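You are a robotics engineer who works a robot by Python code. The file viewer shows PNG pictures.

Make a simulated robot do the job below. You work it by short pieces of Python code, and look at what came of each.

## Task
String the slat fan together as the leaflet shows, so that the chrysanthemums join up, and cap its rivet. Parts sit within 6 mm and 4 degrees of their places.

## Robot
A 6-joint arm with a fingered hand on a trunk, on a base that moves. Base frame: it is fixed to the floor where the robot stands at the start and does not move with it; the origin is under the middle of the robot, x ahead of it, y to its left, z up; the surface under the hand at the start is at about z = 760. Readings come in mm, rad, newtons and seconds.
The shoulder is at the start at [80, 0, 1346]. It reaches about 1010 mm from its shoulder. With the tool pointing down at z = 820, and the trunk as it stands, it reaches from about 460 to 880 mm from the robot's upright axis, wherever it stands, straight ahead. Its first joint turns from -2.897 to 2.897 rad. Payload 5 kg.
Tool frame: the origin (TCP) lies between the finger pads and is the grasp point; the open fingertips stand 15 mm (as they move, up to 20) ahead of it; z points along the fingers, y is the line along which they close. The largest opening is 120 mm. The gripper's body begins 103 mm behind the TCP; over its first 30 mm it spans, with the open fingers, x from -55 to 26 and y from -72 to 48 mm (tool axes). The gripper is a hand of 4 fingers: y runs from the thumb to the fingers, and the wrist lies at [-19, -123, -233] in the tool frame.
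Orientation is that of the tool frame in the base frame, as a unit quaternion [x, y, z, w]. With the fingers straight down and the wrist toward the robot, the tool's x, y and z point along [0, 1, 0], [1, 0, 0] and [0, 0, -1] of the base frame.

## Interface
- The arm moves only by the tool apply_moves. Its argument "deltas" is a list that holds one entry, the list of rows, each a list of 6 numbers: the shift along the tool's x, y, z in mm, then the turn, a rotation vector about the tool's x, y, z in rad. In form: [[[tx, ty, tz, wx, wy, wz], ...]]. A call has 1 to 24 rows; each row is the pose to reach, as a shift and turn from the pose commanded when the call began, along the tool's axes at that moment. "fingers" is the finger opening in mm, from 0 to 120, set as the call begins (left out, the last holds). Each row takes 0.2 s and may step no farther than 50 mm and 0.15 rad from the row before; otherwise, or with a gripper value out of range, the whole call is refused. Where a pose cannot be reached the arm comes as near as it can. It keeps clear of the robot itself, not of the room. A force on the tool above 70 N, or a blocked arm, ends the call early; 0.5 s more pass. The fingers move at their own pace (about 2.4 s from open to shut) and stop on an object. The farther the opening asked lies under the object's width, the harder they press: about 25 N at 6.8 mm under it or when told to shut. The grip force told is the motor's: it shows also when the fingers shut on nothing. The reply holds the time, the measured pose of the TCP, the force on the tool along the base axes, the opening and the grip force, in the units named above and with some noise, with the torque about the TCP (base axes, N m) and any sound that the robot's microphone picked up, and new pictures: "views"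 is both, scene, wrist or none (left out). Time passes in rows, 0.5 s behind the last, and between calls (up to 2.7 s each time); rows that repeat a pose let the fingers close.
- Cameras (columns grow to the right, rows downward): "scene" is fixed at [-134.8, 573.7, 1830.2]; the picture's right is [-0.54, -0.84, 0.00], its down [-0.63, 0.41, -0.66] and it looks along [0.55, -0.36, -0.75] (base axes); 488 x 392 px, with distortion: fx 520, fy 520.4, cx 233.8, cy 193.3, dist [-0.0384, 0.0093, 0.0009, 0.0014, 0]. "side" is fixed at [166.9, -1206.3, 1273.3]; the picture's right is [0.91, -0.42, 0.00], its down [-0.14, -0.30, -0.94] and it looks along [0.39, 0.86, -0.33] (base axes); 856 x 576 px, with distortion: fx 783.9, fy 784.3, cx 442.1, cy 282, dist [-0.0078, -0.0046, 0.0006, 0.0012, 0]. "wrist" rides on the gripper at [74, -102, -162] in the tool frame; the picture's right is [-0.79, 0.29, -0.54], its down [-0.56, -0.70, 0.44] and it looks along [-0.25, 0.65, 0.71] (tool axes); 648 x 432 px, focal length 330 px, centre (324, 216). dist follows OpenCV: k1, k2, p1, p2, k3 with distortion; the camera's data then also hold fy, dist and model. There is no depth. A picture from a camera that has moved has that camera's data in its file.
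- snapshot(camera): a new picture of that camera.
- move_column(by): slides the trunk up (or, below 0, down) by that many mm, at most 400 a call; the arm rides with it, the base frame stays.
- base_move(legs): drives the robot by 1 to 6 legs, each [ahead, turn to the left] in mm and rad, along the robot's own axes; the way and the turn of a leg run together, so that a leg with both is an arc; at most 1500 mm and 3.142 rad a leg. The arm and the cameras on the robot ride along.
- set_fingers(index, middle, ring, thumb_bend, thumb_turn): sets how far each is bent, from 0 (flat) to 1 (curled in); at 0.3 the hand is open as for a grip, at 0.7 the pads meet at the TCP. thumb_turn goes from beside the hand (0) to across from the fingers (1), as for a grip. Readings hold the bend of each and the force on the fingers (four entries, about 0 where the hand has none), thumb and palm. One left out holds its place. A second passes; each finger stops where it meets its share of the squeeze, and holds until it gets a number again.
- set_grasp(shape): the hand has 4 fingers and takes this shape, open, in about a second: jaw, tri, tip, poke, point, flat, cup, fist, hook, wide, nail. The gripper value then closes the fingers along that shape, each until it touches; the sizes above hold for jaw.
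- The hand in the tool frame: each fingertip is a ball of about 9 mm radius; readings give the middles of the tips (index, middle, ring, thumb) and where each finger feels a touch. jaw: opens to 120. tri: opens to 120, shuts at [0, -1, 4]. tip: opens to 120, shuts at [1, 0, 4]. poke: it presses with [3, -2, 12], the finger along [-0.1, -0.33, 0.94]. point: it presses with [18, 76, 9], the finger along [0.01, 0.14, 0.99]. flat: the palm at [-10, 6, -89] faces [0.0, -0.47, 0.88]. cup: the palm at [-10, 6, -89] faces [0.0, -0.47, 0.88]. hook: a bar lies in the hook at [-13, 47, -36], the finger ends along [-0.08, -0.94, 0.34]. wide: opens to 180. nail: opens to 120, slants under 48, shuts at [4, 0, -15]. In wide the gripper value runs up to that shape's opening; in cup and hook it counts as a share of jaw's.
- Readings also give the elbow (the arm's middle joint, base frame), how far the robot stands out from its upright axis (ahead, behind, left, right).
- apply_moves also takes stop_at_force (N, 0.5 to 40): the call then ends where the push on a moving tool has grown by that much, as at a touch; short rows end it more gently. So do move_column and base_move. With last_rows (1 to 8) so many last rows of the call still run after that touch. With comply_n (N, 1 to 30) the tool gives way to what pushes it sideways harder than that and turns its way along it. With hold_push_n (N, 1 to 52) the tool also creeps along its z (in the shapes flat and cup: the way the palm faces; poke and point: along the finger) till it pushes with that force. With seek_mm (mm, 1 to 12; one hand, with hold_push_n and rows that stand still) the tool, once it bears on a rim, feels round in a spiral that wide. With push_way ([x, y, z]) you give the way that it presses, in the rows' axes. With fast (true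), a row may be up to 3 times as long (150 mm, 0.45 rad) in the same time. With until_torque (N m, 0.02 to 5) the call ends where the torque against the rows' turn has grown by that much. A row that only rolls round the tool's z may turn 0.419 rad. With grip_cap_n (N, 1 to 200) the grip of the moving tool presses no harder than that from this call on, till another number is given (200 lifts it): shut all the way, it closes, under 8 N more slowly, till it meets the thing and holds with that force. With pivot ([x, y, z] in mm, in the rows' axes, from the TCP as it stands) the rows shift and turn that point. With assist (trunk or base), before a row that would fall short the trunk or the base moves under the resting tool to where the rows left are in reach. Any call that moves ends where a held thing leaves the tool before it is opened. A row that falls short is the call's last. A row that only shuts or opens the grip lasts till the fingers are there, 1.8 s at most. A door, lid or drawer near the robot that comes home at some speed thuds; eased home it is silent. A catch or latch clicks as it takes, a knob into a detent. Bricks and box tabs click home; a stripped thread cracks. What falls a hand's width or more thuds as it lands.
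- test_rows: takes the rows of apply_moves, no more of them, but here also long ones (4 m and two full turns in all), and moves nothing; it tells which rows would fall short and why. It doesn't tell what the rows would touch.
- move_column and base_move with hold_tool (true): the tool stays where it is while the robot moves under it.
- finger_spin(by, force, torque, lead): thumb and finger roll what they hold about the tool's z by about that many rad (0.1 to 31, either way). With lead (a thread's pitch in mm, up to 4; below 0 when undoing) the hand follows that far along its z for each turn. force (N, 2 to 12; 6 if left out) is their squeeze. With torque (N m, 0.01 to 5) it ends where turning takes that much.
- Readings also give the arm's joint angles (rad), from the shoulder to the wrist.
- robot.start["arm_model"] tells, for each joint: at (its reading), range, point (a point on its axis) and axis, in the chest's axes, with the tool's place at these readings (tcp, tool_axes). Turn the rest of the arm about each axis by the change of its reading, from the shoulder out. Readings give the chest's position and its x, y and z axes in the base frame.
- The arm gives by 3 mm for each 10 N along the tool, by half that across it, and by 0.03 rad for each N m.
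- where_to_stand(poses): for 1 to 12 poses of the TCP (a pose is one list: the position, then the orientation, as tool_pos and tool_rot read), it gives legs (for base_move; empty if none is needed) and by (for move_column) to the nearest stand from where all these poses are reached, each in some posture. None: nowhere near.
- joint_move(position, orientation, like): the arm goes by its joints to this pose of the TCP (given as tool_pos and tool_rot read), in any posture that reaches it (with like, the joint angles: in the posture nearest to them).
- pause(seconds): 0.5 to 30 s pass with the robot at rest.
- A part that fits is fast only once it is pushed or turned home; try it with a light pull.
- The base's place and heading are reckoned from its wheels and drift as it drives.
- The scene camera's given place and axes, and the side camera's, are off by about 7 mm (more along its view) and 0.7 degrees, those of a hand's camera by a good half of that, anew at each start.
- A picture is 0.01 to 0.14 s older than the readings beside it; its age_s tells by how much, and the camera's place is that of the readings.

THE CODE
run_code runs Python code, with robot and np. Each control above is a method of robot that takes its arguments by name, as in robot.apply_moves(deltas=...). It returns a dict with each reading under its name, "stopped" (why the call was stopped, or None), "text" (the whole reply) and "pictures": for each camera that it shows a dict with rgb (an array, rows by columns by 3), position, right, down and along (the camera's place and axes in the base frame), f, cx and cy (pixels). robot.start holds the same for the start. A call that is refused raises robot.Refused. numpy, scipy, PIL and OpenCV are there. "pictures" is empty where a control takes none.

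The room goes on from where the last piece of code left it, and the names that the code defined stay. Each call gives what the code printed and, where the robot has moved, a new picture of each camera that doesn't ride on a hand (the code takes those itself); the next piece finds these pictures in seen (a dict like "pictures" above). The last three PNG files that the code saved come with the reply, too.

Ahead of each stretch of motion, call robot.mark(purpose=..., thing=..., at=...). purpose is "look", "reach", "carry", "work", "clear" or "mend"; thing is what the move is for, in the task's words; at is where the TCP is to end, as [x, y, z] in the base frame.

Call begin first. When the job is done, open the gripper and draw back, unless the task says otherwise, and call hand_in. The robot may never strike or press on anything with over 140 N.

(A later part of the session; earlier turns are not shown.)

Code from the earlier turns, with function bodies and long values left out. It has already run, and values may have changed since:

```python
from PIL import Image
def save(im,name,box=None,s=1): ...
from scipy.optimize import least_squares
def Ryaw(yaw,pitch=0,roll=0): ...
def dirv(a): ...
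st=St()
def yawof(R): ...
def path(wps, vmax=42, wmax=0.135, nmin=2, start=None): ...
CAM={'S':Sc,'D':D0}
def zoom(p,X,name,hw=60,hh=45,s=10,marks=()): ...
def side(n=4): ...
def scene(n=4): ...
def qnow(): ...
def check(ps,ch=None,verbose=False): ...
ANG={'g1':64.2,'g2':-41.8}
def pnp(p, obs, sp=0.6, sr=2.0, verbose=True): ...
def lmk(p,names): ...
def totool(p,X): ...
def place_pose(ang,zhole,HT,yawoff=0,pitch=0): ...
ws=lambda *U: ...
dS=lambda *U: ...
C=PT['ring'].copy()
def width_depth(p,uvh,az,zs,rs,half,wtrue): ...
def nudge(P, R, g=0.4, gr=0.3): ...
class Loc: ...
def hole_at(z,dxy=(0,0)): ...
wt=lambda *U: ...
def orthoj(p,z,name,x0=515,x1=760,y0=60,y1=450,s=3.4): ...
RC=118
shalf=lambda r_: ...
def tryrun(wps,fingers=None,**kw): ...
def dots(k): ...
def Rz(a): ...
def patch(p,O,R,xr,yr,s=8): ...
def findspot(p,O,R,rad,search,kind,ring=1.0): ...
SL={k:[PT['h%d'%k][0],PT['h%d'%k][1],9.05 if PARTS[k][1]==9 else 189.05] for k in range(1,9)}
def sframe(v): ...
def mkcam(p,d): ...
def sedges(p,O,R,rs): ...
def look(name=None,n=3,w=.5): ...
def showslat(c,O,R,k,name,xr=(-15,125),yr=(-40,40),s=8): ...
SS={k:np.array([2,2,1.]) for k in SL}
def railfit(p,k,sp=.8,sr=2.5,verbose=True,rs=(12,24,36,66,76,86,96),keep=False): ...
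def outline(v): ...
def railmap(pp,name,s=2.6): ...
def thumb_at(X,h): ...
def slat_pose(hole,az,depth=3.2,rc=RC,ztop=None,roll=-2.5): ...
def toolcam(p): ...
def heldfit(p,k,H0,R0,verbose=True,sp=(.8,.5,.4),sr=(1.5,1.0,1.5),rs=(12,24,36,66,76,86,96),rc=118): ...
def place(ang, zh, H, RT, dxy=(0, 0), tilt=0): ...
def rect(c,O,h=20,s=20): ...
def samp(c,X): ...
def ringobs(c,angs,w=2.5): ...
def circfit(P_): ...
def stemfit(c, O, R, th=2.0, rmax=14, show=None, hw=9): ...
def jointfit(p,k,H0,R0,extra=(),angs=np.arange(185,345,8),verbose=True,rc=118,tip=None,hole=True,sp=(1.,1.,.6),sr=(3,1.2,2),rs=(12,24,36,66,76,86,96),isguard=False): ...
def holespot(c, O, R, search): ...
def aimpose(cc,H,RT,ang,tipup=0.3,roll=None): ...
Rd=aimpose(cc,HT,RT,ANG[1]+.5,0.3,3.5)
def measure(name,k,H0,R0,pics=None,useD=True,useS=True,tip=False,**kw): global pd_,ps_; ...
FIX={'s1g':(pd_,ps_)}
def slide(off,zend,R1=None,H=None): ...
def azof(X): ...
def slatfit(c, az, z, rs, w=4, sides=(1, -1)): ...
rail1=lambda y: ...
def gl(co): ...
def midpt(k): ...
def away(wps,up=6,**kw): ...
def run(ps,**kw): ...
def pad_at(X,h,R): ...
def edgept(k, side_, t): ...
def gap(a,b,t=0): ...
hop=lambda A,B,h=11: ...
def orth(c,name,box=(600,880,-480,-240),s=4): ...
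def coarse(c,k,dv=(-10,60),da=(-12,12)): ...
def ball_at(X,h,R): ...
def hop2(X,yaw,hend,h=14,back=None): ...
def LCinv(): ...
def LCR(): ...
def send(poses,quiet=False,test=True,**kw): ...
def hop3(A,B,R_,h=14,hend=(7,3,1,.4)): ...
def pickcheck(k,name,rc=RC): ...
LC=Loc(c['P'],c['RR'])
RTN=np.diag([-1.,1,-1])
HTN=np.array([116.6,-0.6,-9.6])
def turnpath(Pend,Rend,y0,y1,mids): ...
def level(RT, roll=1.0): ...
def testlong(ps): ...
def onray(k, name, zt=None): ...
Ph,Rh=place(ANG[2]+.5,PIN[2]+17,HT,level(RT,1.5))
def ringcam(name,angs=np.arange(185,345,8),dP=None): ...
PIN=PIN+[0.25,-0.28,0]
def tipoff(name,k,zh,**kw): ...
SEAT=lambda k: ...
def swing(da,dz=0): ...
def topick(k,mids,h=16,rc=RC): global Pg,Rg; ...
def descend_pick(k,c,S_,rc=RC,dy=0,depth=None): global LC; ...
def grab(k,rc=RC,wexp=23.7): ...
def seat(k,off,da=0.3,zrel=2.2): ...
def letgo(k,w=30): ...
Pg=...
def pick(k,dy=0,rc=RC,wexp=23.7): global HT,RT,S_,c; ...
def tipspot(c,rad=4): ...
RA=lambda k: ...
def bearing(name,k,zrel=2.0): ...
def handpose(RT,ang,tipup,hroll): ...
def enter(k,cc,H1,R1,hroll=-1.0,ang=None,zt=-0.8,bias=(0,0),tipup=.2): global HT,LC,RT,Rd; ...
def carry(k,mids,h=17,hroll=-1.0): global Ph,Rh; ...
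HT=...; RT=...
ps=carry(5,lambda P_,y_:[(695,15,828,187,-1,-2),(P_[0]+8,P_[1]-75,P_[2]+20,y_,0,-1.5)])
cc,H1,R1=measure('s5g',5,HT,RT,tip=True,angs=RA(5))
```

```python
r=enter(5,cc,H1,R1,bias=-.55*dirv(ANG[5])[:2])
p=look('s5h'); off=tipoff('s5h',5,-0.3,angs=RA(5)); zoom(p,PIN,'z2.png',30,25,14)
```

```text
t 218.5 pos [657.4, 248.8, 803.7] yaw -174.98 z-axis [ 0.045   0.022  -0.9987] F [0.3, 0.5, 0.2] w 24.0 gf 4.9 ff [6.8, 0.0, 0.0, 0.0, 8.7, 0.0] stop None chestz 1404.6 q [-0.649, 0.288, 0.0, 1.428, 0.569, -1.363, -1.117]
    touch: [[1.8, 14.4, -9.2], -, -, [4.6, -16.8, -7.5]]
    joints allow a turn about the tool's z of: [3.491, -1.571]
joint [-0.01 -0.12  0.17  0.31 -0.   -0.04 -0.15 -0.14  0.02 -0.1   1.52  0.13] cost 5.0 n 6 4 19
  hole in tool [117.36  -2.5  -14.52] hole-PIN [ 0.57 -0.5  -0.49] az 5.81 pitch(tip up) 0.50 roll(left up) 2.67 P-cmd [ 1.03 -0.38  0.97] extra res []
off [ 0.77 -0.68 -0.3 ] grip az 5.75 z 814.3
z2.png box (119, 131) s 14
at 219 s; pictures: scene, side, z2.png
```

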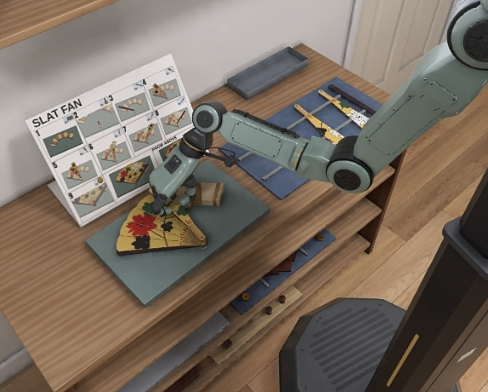

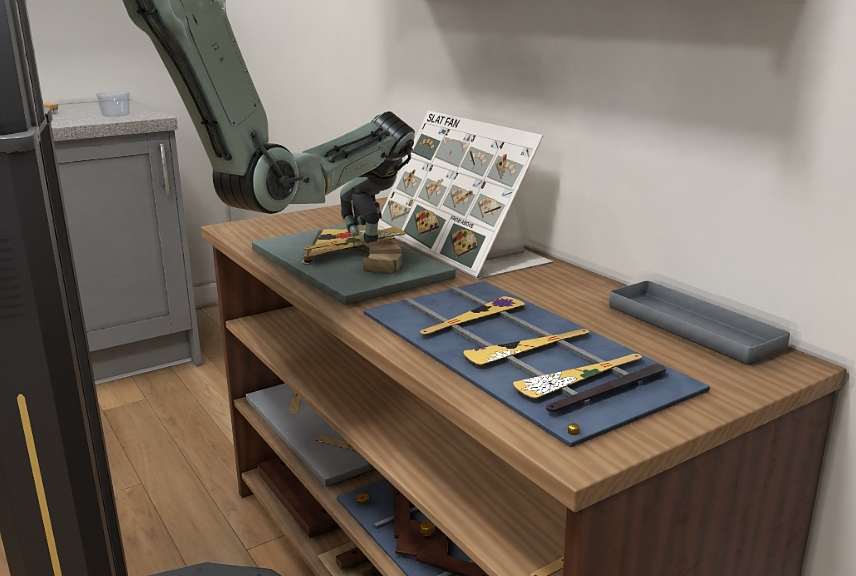

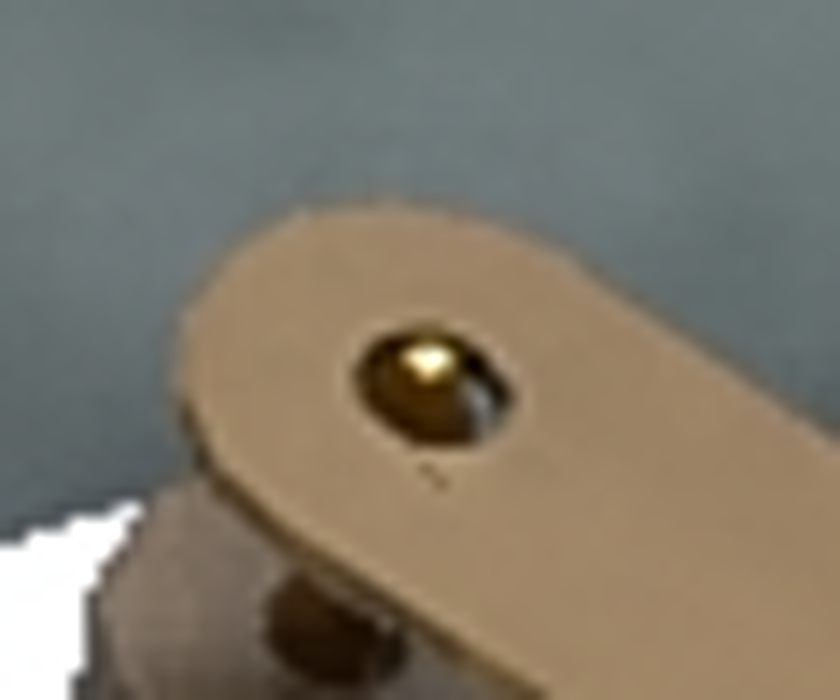

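```python
a_,b_=seat(5,np.array([.35,-.1,-1.0]),da=0,zrel=2.5)
if .2<np.degrees(b_)<1.4 and a_+156*b_>.8: letgo(5)
```

```text
t 220.0 pos [657.6, 249.0, 791.1] yaw -174.98 z-axis [ 0.045   0.022  -0.9987] F [0.1, 0.3, -0.5] w 24.0 gf 4.8 ff [7.3, 0.0, 0.0, 0.0, 8.4, 0.0] stop None chestz 1404.6 q [-0.649, 0.286, 0.0, 1.389, 0.572, -1.33, -1.14]
    touch: [[2.5, 15.0, -9.4], -, -, [2.9, -16.5, -8.1]]
    joints allow a turn about the tool's z of: [3.491, -1.396]
right edge offsets [0.6, 0.8, 1.0, 1.5, 1.6, 1.7, 0.7] hub 0.37 slope 0.99 deg; offset at r=126: 2.6, r=186: 3.6
t 221.3 pos [657.6, 249.1, 791.3] yaw -174.98 z-axis [ 0.045   0.022  -0.9987] F [-0.2, -0.4, -0.9] w 30.4 gf 0.0 ff [0.1, 0.0, 0.0, 0.0, 0.1, 0.1] stop None chestz 1404.6 q [-0.649, 0.284, 0.0, 1.389, 0.572, -1.33, -1.138]
    mean force: [-0.06, -0.19, -0.05]
    joints allow a turn about the tool's z of: [3.491, -1.396]
right edge offsets [0.2, 0.3, 0.3, 0.6, 0.7, 0.8, -0.6] hub 0.05 slope 0.52 deg; offset at r=126: 1.2, r=186: 1.7
at 221 s; pictures: scene, side, w.png, w2.png
```

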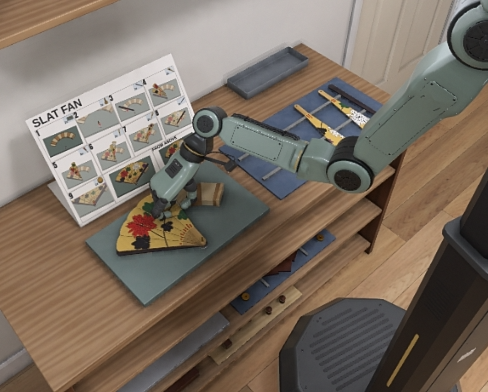

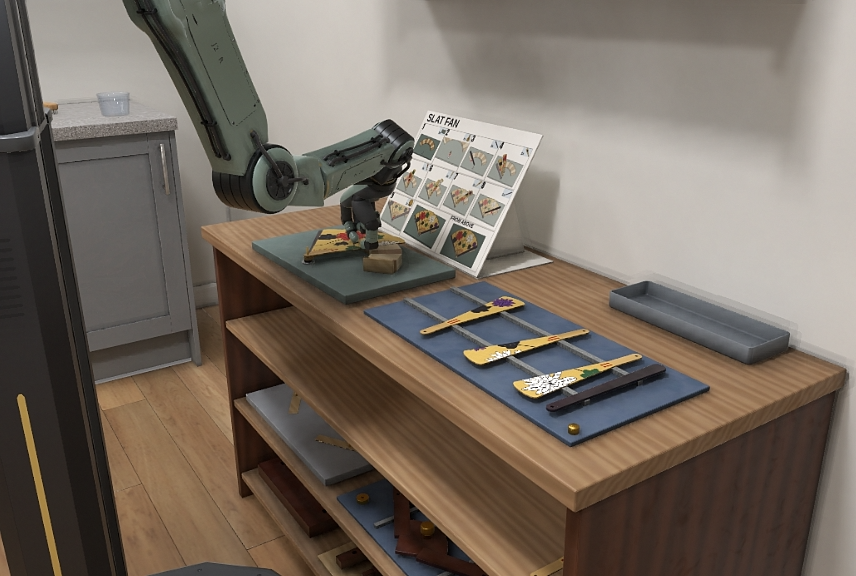

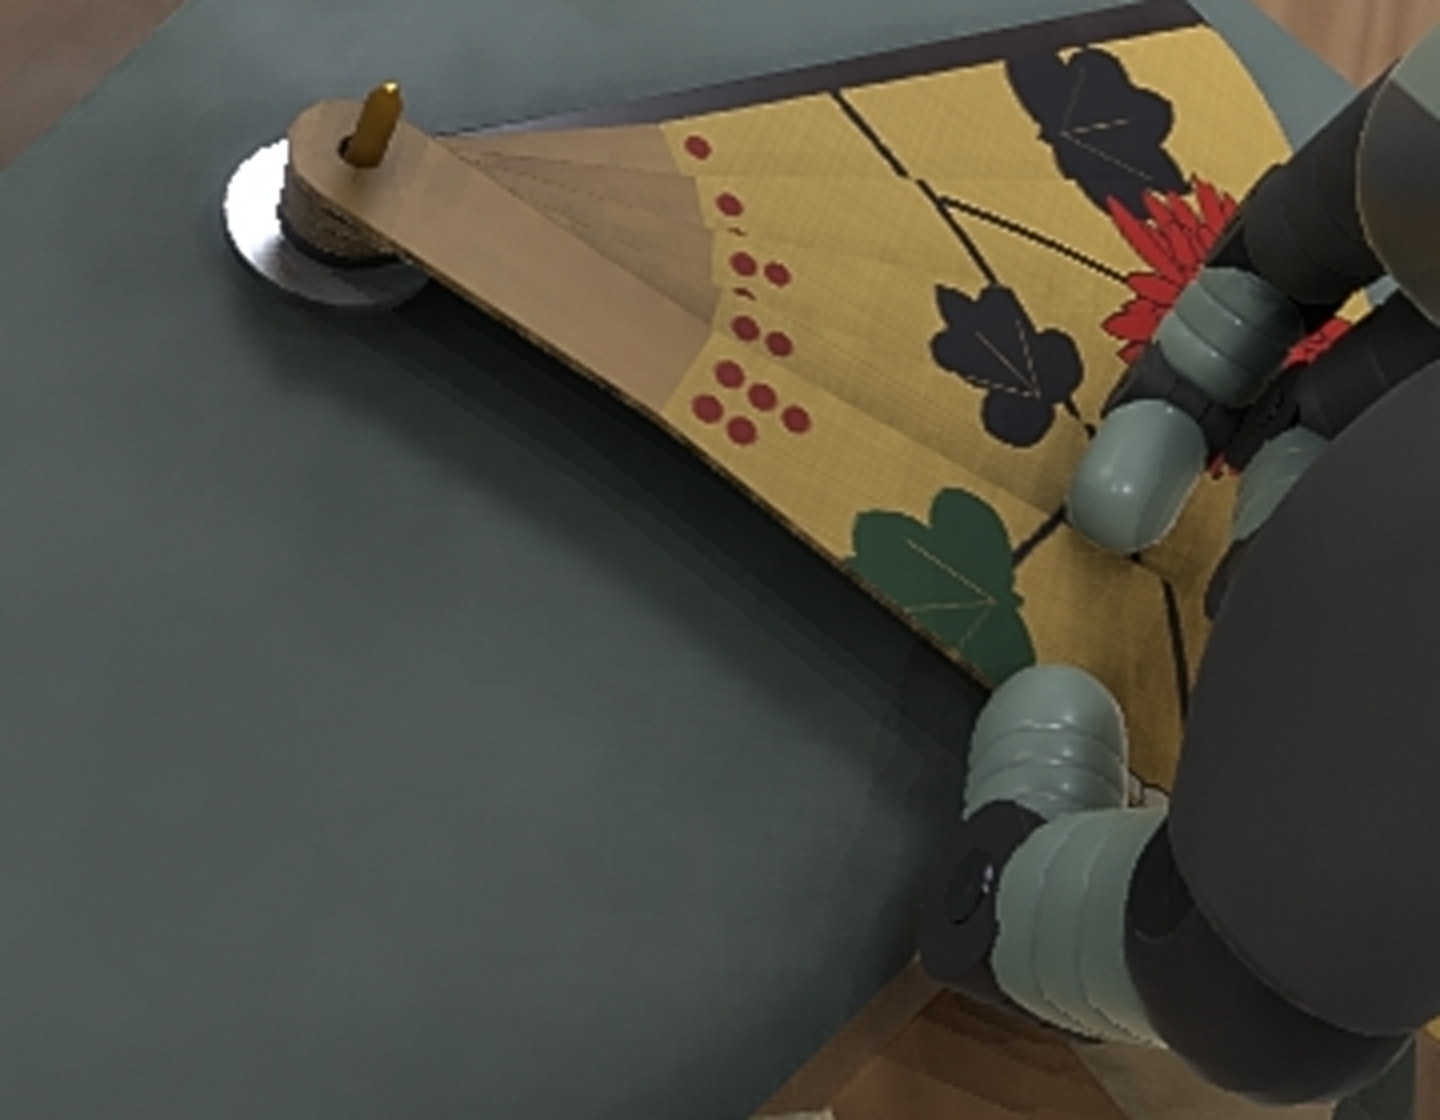

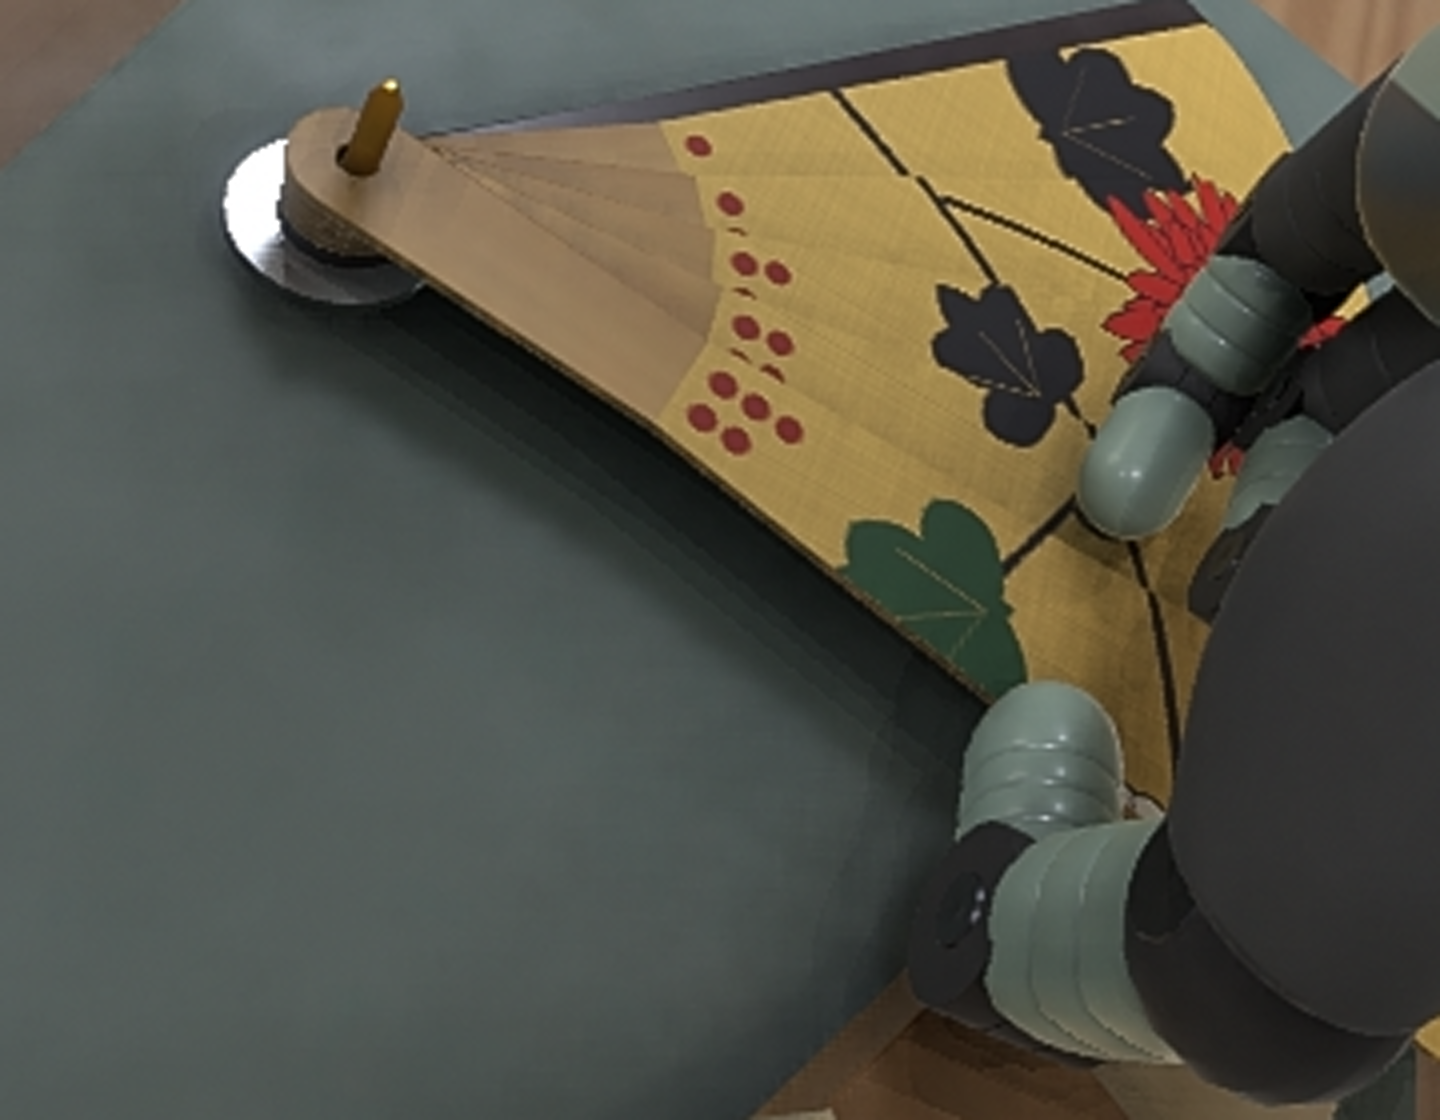

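```python
Pa=st.cp.copy()
ps=topick(6,[(Pa[0]+3,Pa[1]-14,830,180,1,-1),(685,30,840,112,0,-2),(722,-200,828,50,0,-2)],h=14)
robot.mark(purpose='reach',thing='slat 6',at=Pg.tolist())
r=run(ps,fingers=31)
p=look('s6a'); SL[6]=coarse(p,6,(-5,5),(-3,3)); SS[6]=np.array([1.5,1.5,.7]); c,S_=railfit(CAM['s6a'],6,keep=True); showslat(c,*sframe(S_[6]),6,'sl.png',yr=(-55,65)); orthoj(scene(6),796,'j.png')
print(st.r['fingertips'])
```

```text
rows 26
max err 0.0 qmin [-0.65 -0.15  1.4  -0.64 -1.45 -1.13] qmax [ 0.2   0.29  2.04  0.57 -1.22  1.22]
t 224.5 pos [694.2, -17.2, 839.3] yaw 99.08 z-axis [ 0.0349  0.007  -0.9994] F [-0.7, 0.0, -0.2] w 30.7 gf 0.0 ff [0.1, 0.0, 0.0, 0.0, 0.1, 0.0] stop None chestz 1404.6 q [-0.361, -0.138, 0.0, 2.035, -0.089, -1.22, 0.133]
    joints allow a turn about the tool's z of: [1.571, -1.92]
t 227.6 pos [742.4, -397.2, 782.9] yaw 5.73 z-axis [-2.000e-04 -3.600e-02 -9.994e-01] F [0.4, 0.3, -0.1] w 30.7 gf 0.1 ff [0.0, 0.1, 0.0, 0.0, 0.0, 0.0] stop None chestz 1404.6 q [0.194, 0.204, 0.0, 1.47, -0.637, -1.428, 1.216]
    joints allow a turn about the tool's z of: [1.571, -3.316]
slat 6 shift 0.6 turn 0.2 score 0.55
railfit d [-0.01 -0.08 -1.41  1.3   0.79 -0.08] sd [0.71 0.71 0.41] cost 15.8 obs {6: 7} edges 10 slat [ 857.03 -384.04  185.99] [ 0.03  0.3  -0.02] P-cmd [ 1.5 -0.7 -0.1] [ 0.18  0.19 -0.03]
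[[2.8, 24.4, -14.8], [-11.0, -4.5, -56.1], [-33.8, -8.5, -65.7], [2.1, -24.8, -15.8]]
at 228 s; pictures: scene, side, sl.png, j.png
```

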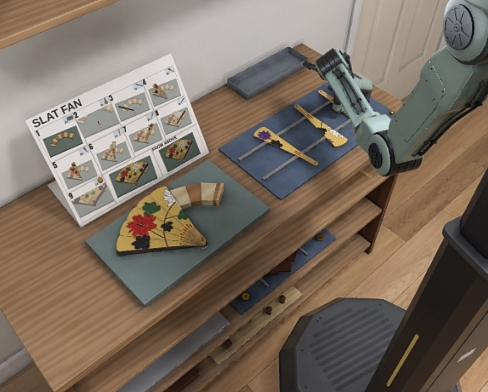

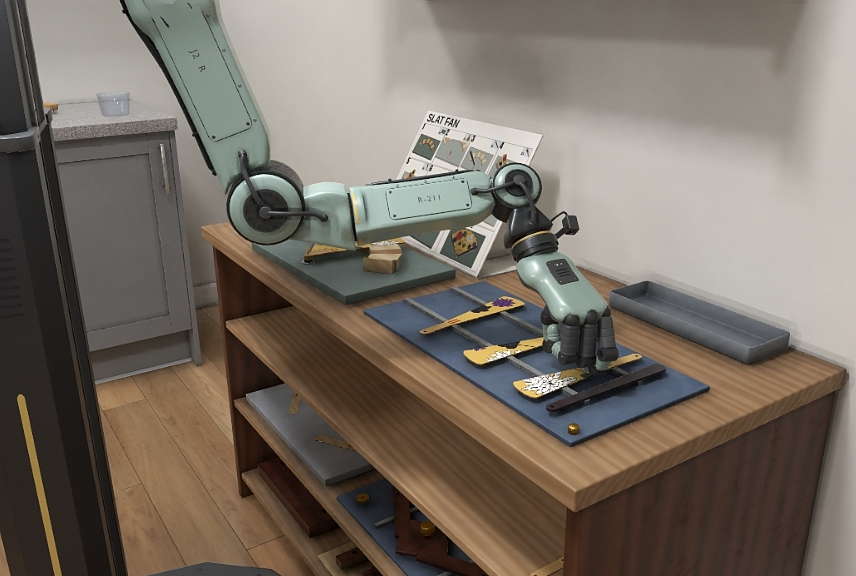

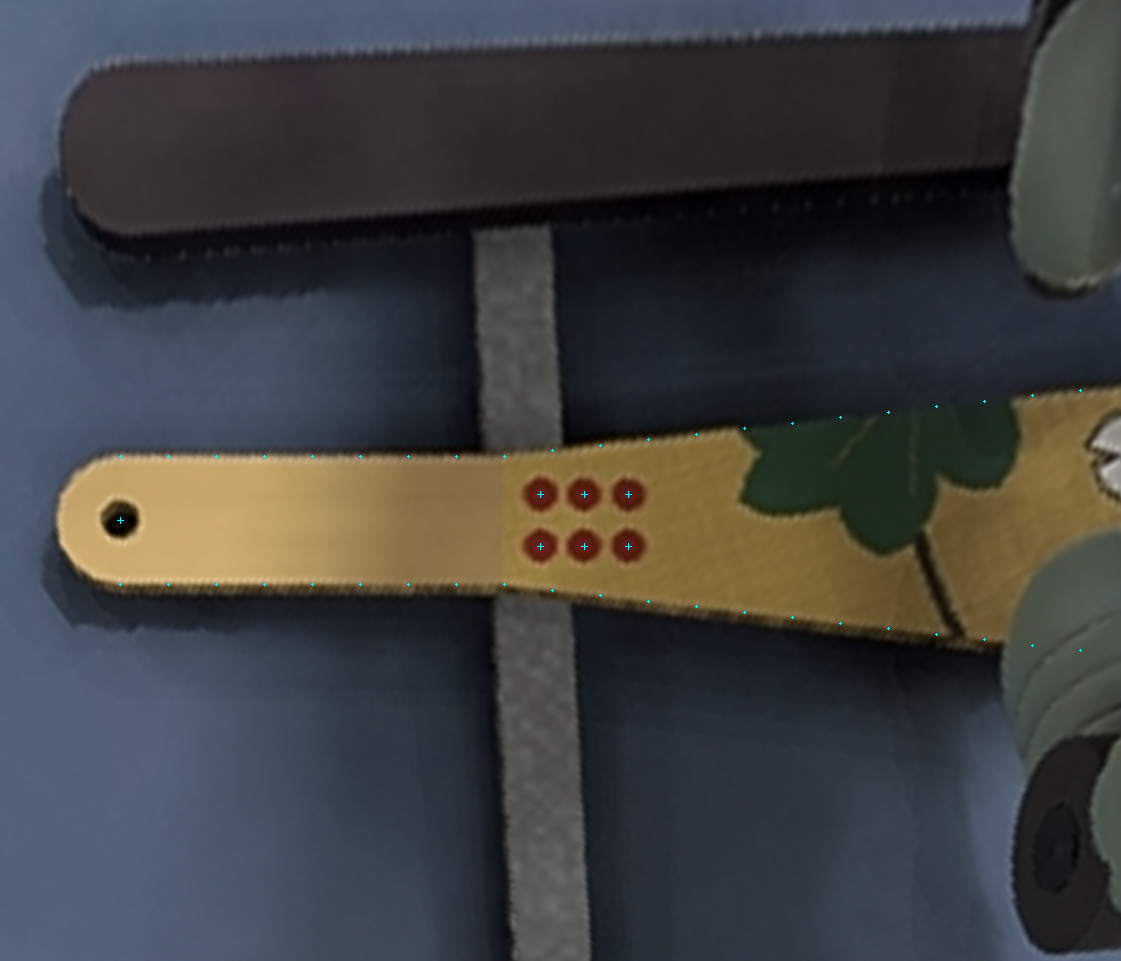

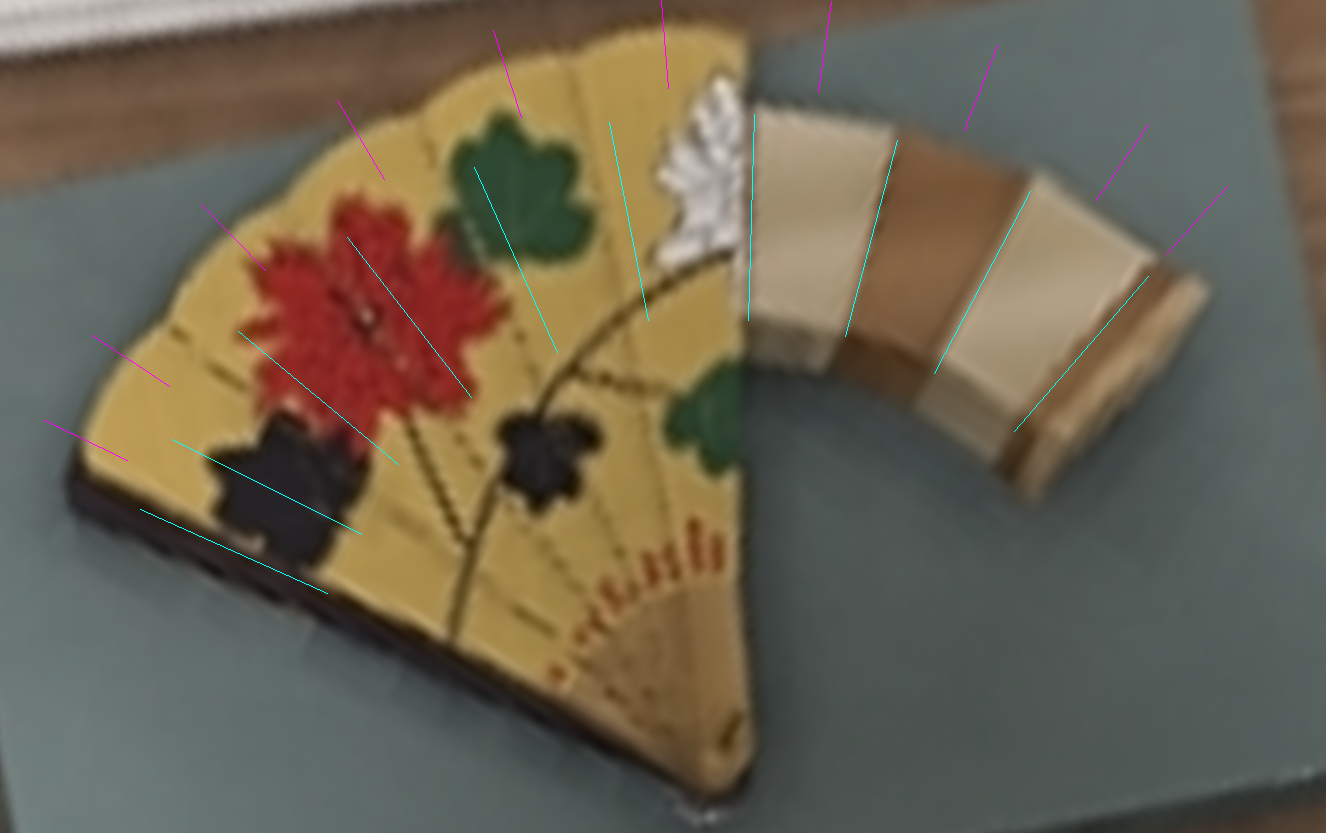

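```python
def boxpts(corners,ztop):
    A,B,Cc,D=corners; g=np.linspace(0,1,41); Pt=[]
    for u_ in g:
        for v_ in np.linspace(0,1,15): Pt.append((A*(1-v_)+B*v_)*(1-u_)+(D*(1-v_)+Cc*v_)*u_)
    Pt=np.array(Pt); Pt[:,2]=ztop; return Pt
pol=lambda r_,a: C+r_*dirv(a)
OBST={'stop':boxpts([pol(125.5,-46.2),pol(126,-50.2),pol(186.2,-47.9),pol(186.2,-45.1)],809.0),'s9':boxpts([pol(126,-42.3),pol(126,-46.2),pol(186.2,-45.1),pol(186.2,-41.9)],803.3),'s8':boxpts([pol(126,-29.2),pol(126,-42.3),pol(186.2,-41.9),pol(186.2,-28.8)],801.3)}
def segdist(Pt,A,B):
    out=[]
    for dz in (0,):
        t=np.linspace(0,1,30); S=A+np.outer(t,B-A); d=S[:,None]-Pt[None]; d[...,2]=np.maximum(d[...,2],0); out.append(np.linalg.norm(d,axis=2).min())
    return min(out)
def thumbclear(az,rc,ztop,hroll,pitch=2.5,dyopen=0,half=None):
    R=Ryaw(az+180,pitch,hroll); G=np.r_[(PIN+rc*dirv(az))[:2],ztop]; P_=G-R@np.array([-1.2,-.7,-9.6]); res={}
    for nm,Pt in OBST.items():
        ds=[]
        for o in (0,3.7+dyopen):
            sh=(16.07-(shalf(rc) if half is None else half))
            T=P_+R@np.array([3.5,-21.9-o+sh,-17]); J=P_+R@np.array([1.3,-48.5-o+sh,-22]); U=P_+R@np.array([4,-54-o+sh,-55])
            ds.append(min(segdist(Pt,T,J),segdist(Pt,J,U))-10)
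        res[nm]=round(min(ds),1)
    return res
print('slat6',thumbclear(ANG[6]+.9,118,SEAT(6)+2.5,-1))
for k in (7,8):
    for rc in (118,113,109,105):
        print(k,rc,[(ro,thumbclear(ANG[k]+.9,rc,SEAT(k)+z_,ro)['stop']) for ro,z_ in ((-1,2.5),(2,3.2),(5,4))])
for rc in (110,106,102,98): print('g2',rc,thumbclear(ANG['g2']+.6,rc,803.3+3.3+1.5,-1,0,half=9.4))
```

```text
slat6 {'stop': np.float64(22.8), 's9': np.float64(15.9), 's8': np.float64(0.5)}
7 118 [(-1, np.float64(-3.0)), (2, np.float64(0.2)), (5, np.float64(3.7))]
7 113 [(-1, np.float64(-3.1)), (2, np.float64(0.1)), (5, np.float64(3.5))]
7 109 [(-1, np.float64(-1.1)), (2, np.float64(1.6)), (5, np.float64(4.7))]
7 105 [(-1, np.float64(2.0)), (2, np.float64(4.1)), (5, np.float64(6.7))]
8 118 [(-1, np.float64(-2.4)), (2, np.float64(-0.5)), (5, np.float64(1.5))]
8 113 [(-1, np.float64(1.7)), (2, np.float64(3.1)), (5, np.float64(4.9))]
8 109 [(-1, np.float64(5.3)), (2, np.float64(6.5)), (5, np.float64(8.0))]
8 105 [(-1, np.float64(9.1)), (2, np.float64(10.1)), (5, np.float64(11.3))]
g2 110 {'stop': np.float64(9.7), 's9': np.float64(13.5), 's8': np.float64(17.5)}
g2 106 {'stop': np.float64(13.4), 's9': np.float64(16.9), 's8': np.float64(20.6)}
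g2 102 {'stop': np.float64(17.3), 's9': np.float64(20.5), 's8': np.float64(23.9)}
g2 98 {'stop': np.float64(21.1), 's9': np.float64(24.2), 's8': np.float64(27.3)}
at 228 s; pictures: none, as the robot has not moved
```

```python
def pick(k,dy=0,rc=RC):
    global c,S_,HT,RT
    r=descend_pick(k,c,S_,dy=dy,rc=rc)
    c,S_,g=pickcheck(k,'s%db'%k,rc)
    if g[2]<-8.5 and abs(g[1])<2.3 and r['finger forces'][0]<1.5 and r['finger forces'][4]<2.5:
        if g[2]>-10.5 and r['finger forces'][0]<.3: send([(st.cp-[0,0,g[2]+11.0],st.cR)],quiet=True); print('sank',g[2]+11)
        if grab(k,rc,23.9-2*(16.07-shalf(rc))):
            HT,RT,_=heldfit(CAM['s%dd'%k],k,HTN+[rc-118,0,0],RTN,sp=(1,.8,.5),sr=(2,3,2),rc=rc,rs=(12,24,36,66,76,86)); return True
    else: print('NOT CLOSED'); save(c['rgb'],'w.png',(130,130,420,400),4)
    return False
RCK={6:111}
ok=pick(6,dy=-.5,rc=111)
```

```text
t 228.9 pos [747.0, -395.1, 767.5] yaw 5.85 z-axis [ 0.006  -0.0398 -0.9992] F [0.3, 0.6, 1.0] w 30.7 gf 0.1 ff [0.0, 0.0, 0.1, 0.0, 0.0, 0.0] stop None chestz 1404.6 q [0.187, 0.213, 0.0, 1.415, -0.648, -1.388, 1.255]
    joints allow a turn about the tool's z of: [1.396, -3.142]
railfit d [ 0.01 -0.11 -0.66  0.74  0.11 -0.64] sd [0.53 0.58 0.34] cost 7.3 obs {6: 7} edges 7 slat [ 857.02 -383.95  186.05] [-0.01  0.1   0.06] P-cmd [-0.1 -0.2  0.3] [-0.01 -0.06 -0.14]
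slat top at grip in tool [ -0.46   1.12 -10.85] [2.8, 24.4, -14.8] [2.1, -24.8, -15.8]
t 230.2 pos [747.3, -396.9, 769.4] yaw 5.85 z-axis [ 0.006  -0.0398 -0.9992] F [0.7, 0.6, 1.8] w 23.1 gf 8.5 ff [5.8, 0.0, 0.0, 0.1, 6.7, 0.0] stop None chestz 1404.6 q [0.187, 0.211, 0.0, 1.417, -0.648, -1.389, 1.253]
    mean force: [-0.19, 0.02, 0.66]
    touch: [[-2.1, 15.2, -6.8], -, -, [2.9, -15.9, -9.0]]
    joints allow a turn about the tool's z of: [1.396, -3.142]
t 231.7 pos [747.6, -396.4, 795.5] yaw 5.86 z-axis [ 0.008  -0.0397 -0.9992] F [-0.7, 0.5, -0.1] w 22.6 gf 8.3 ff [6.0, 0.0, 0.0, 0.0, 10.0, 0.1] stop None chestz 1404.5 q [0.187, 0.213, 0.0, 1.497, -0.641, -1.452, 1.204]
    touch: [[-1.9, 13.8, -7.3], -, -, [2.7, -16.4, -7.6]]
    joints allow a turn about the tool's z of: [1.745, -3.491]
heldfit [-1.59 -0.7  -0.09  2.44  1.94  0.24] cost 28.2 n 7 10 hole [111.12  -1.85 -13.27] px [161.31 166.29]
at 232 s; pictures: scene, side, w.png
```

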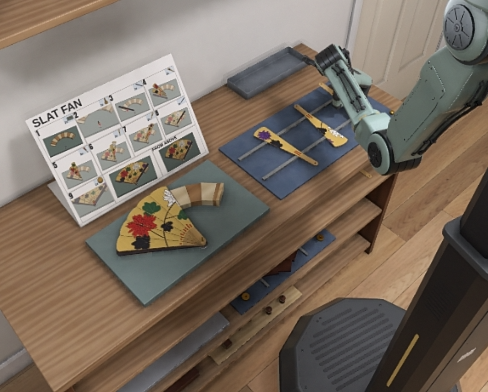

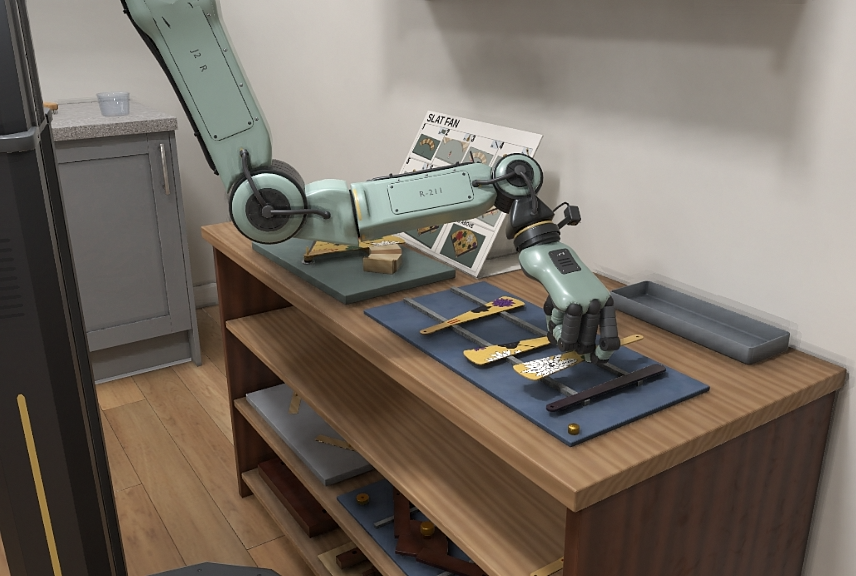

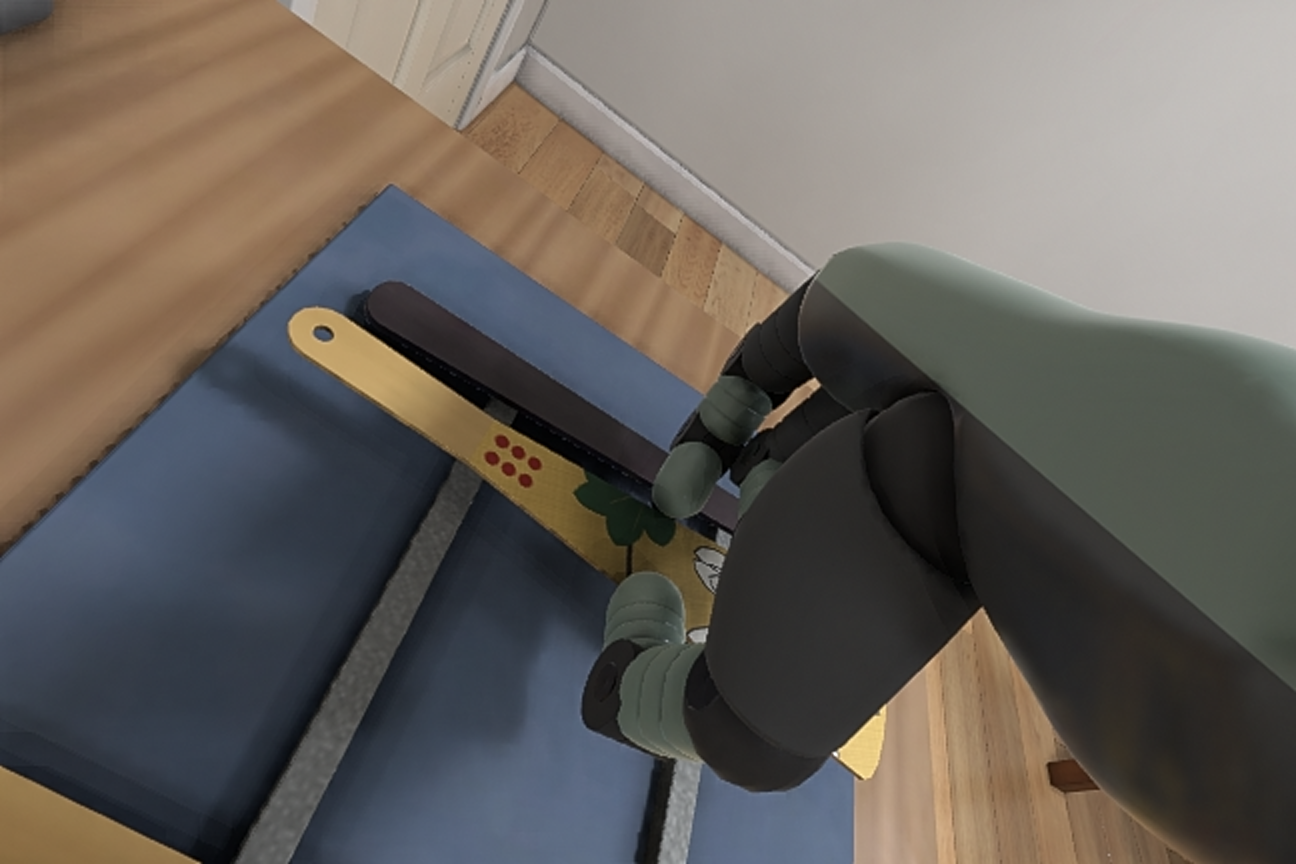

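```python
ps=carry(6,lambda P_,y_:[(722,-215,828,48,0,-2),(680,10,846,108,0,-2),(P_[0]+8,P_[1]-55,P_[2]+18,y_-16,0,-1.5)],hroll=-.5)
r=run(ps)
cc,H1,R1=measure('s6g',6,HT,RT,tip=True,angs=RA(6),rc=111,rs=(12,24,36,66,76,86))
```

```text
rows 23
max err 0.0 qmin [-0.65 -0.16  1.54 -0.63 -1.45 -0.88] qmax [ 0.17  0.18  2.07  0.47 -1.24  1.16]
t 236.8 pos [651.2, 223.2, 825.9] yaw 172.88 z-axis [ 0.056  -0.0015 -0.9984] F [-0.5, 0.8, -0.3] w 22.5 gf 8.0 ff [6.0, 0.0, 0.0, 0.1, 9.8, 0.0] stop None chestz 1404.6 q [-0.648, 0.183, 0.0, 1.635, 0.464, -1.351, -0.883]
    touch: [[-2.1, 13.7, -6.9], -, -, [1.6, -15.7, -8.2]]
    joints allow a turn about the tool's z of: [2.793, -2.269]
joint [-0.04 -0.16  0.16 -2.87  0.35 -0.56 -0.72 -0.61  0.16 -0.03  2.03  0.58] cost 6.7 n 7 2 18
  hole in tool [111.13  -0.95 -14.11] hole-PIN [ 0.03 -0.37 19.79] az -7.37 pitch(tip up) 0.69 roll(left up) -0.04 P-cmd [ 0.06 -0.74  2.43] extra res []
   side [ -0.41   1.08   1.14 104.23 -10.07] 2.2
   scene [ -0.5    3.87   2.78 110.31  -8.03] 8.3
joint [-0.04 -0.26  0.34 -2.85  0.11 -0.7  -1.08  0.3  -1.57 -0.52  0.44 -0.13] cost 11.1 n 7 2 18
  hole in tool [111.14  -0.77 -13.83] hole-PIN [-0.31  0.81 17.59] az -7.55 pitch(tip up) 1.02 roll(left up) -0.03 P-cmd [-0.3   0.18  0.69] extra res [[0.15, -0.13]]
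at 237 s; pictures: scene, side, z.png
```

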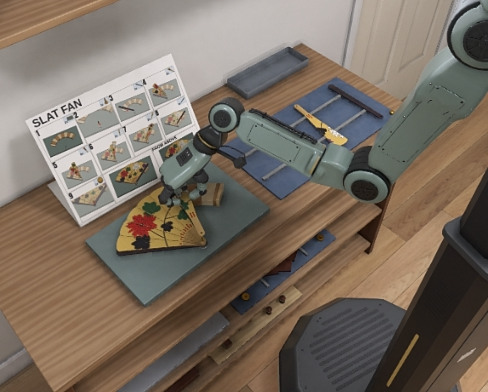

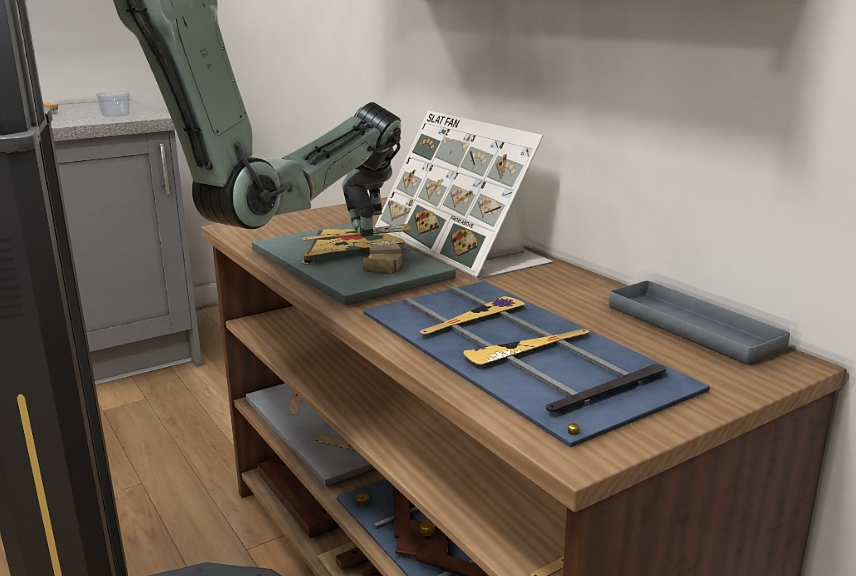

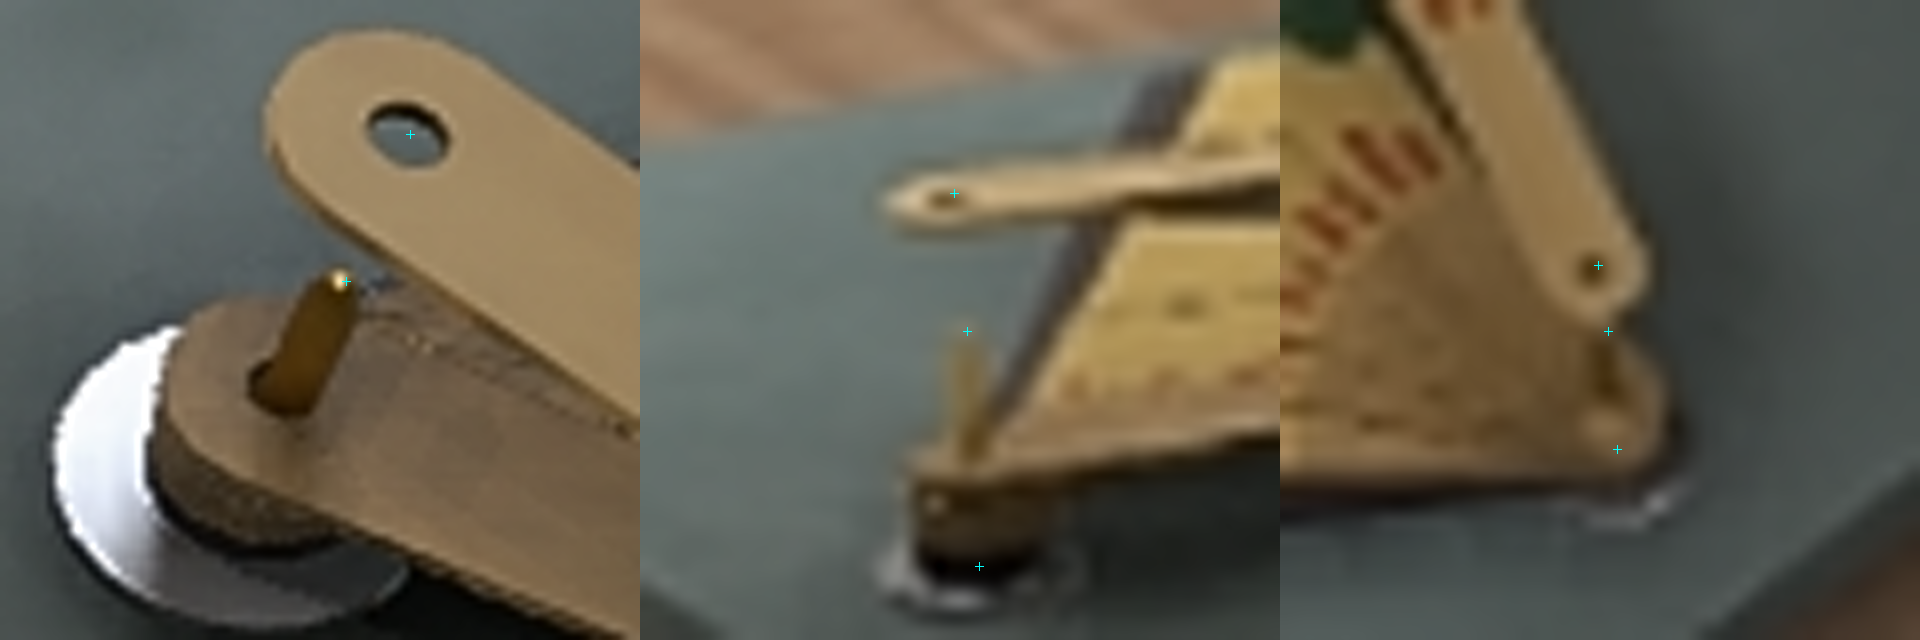

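```python
r=enter(6,cc,H1,R1,hroll=-.5,bias=-.55*dirv(ANG[6])[:2],zt=-.5,ang=ANG[6]+1.0)
p=look('s6h'); off=tipoff('s6h',6,-0.5,angs=RA(6),rc=111,rs=(12,24,36,66,76,86)); zoom(p,PIN,'z2.png',30,25,14)
```

```text
t 238.3 pos [650.3, 223.7, 803.2] yaw 172.88 z-axis [ 0.0384  0.0056 -0.9992] F [0.6, -1.0, -0.2] w 22.5 gf 7.8 ff [5.9, 0.1, 0.1, 0.0, 9.5, 0.1] stop None chestz 1404.6 q [-0.641, 0.185, 0.0, 1.571, 0.485, -1.311, -0.908]
    touch: [[-1.3, 13.7, -7.2], -, -, [1.7, -16.1, -8.3]]
    joints allow a turn about the tool's z of: [3.491, -2.269]
joint [-0.03 -0.53  0.59 -0.48  0.67 -0.18 -0.86 -0.07  0.99 -0.23  4.17  0.16] cost 10.8 n 7 1 18
  hole in tool [111.1   -0.93 -15.71] hole-PIN [-0.79 -0.21  2.66] az -7.70 pitch(tip up) -0.85 roll(left up) -0.37 P-cmd [-0.43 -0.66  0.74] extra res []
off [-0.88  2.17 -0.5 ] grip az -8.96 z 814.7
z2.png box (133, 139) s 14
at 238 s; pictures: scene, side, z2.png
```

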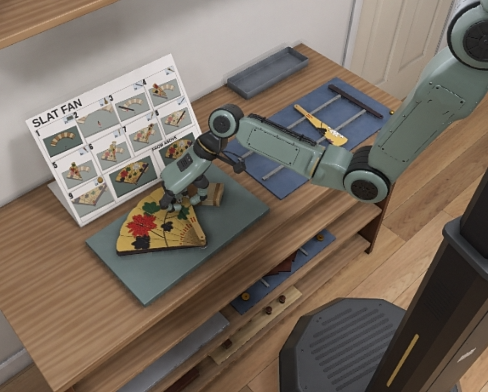

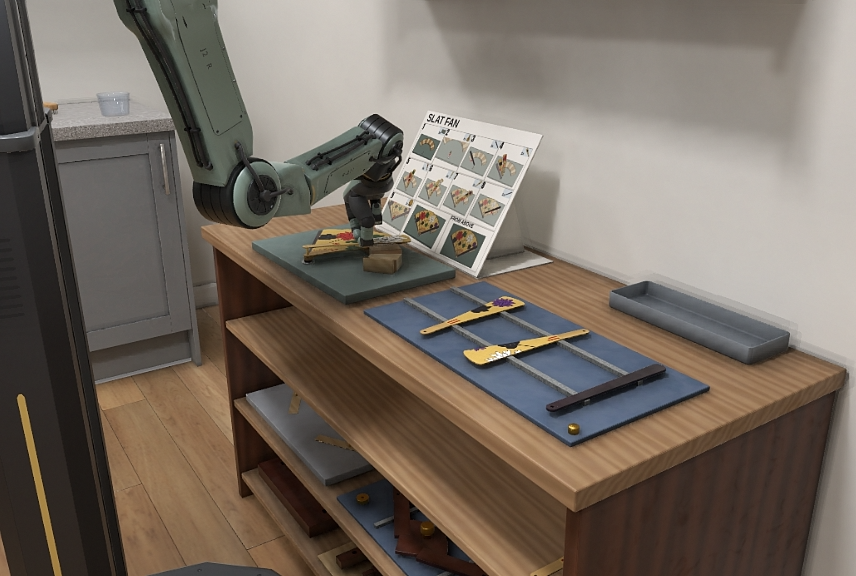

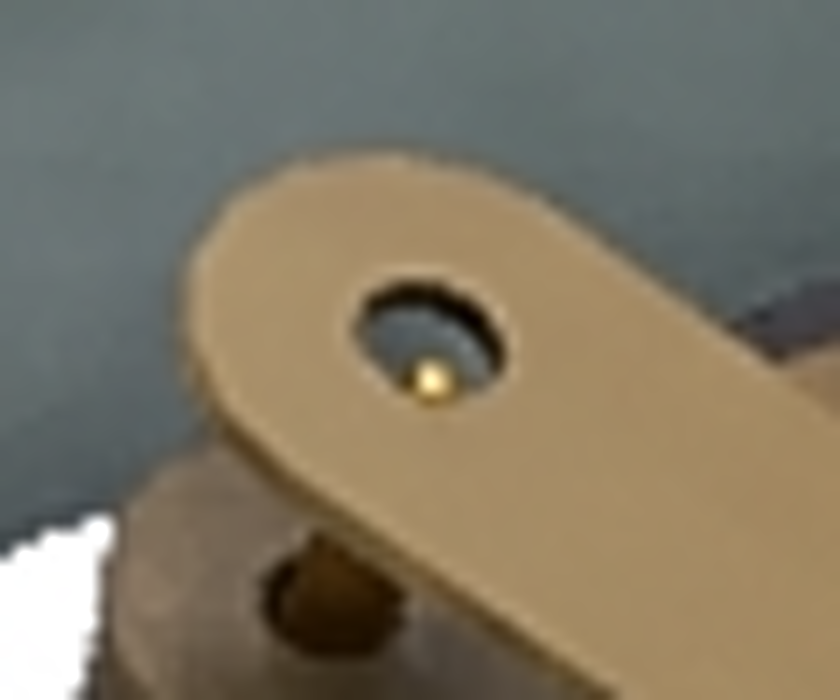

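```python
pd_=side(8); ps_=scene(8); FIX['s6h']=(pd_,ps_)
cc,H1,R1=measure('s6h',6,HT,RT,pics=FIX['s6h'],tip=True,angs=RA(6),rc=111,rs=(12,24,36,66,76,86),useS=False,sr=(2,1.5,1.))
for n_ in ('s6d','s6g','s6h'): print(n_,holespot(toolcam(CAM[n_]),H1,R1,3))
Image.fromarray(np.hstack([zoom(pd_,PIN-[0,0,4],None,14,14,32,marks=[PIN]),zoom(ps_,PIN-[0,0,4],None,14,14,32,marks=[PIN])])).save('z2.png')
```

```text
joint [-0.02 -0.26  0.15 -0.38  1.03  0.04 -0.86 -0.07  0.99 -0.23  4.17  0.16] cost 9.1 n 7 1 18
  hole in tool [111.07  -1.1  -15.99] hole-PIN [-0.79 -0.38  2.94] az -7.47 pitch(tip up) -1.22 roll(left up) -0.26 P-cmd [-0.43 -0.66  0.74] extra res []
   side [ -0.41   0.96   1.28 106.24  -9.35] 6.2
   scene [  0.26   5.24   3.22 125.15 -15.27] 6.1
joint [-0.02 -0.37  0.33 -0.41  0.8  -0.11 -1.23  0.81 -0.45 -0.68  1.76 -0.49] cost 12.7 n 7 1 18
  hole in tool [111.08  -0.91 -15.71] hole-PIN [-1.16  0.77  0.94] az -7.67 pitch(tip up) -0.84 roll(left up) -0.30 P-cmd [-0.8   0.22 -0.7 ] extra res [[0.13, -0.13]]
s6d [161.32627837 166.26190288]
s6g [162.63409421 164.28976268]
s6h [163.29321703 162.42349832]
at 238 s; pictures: z.png, z2.png
```

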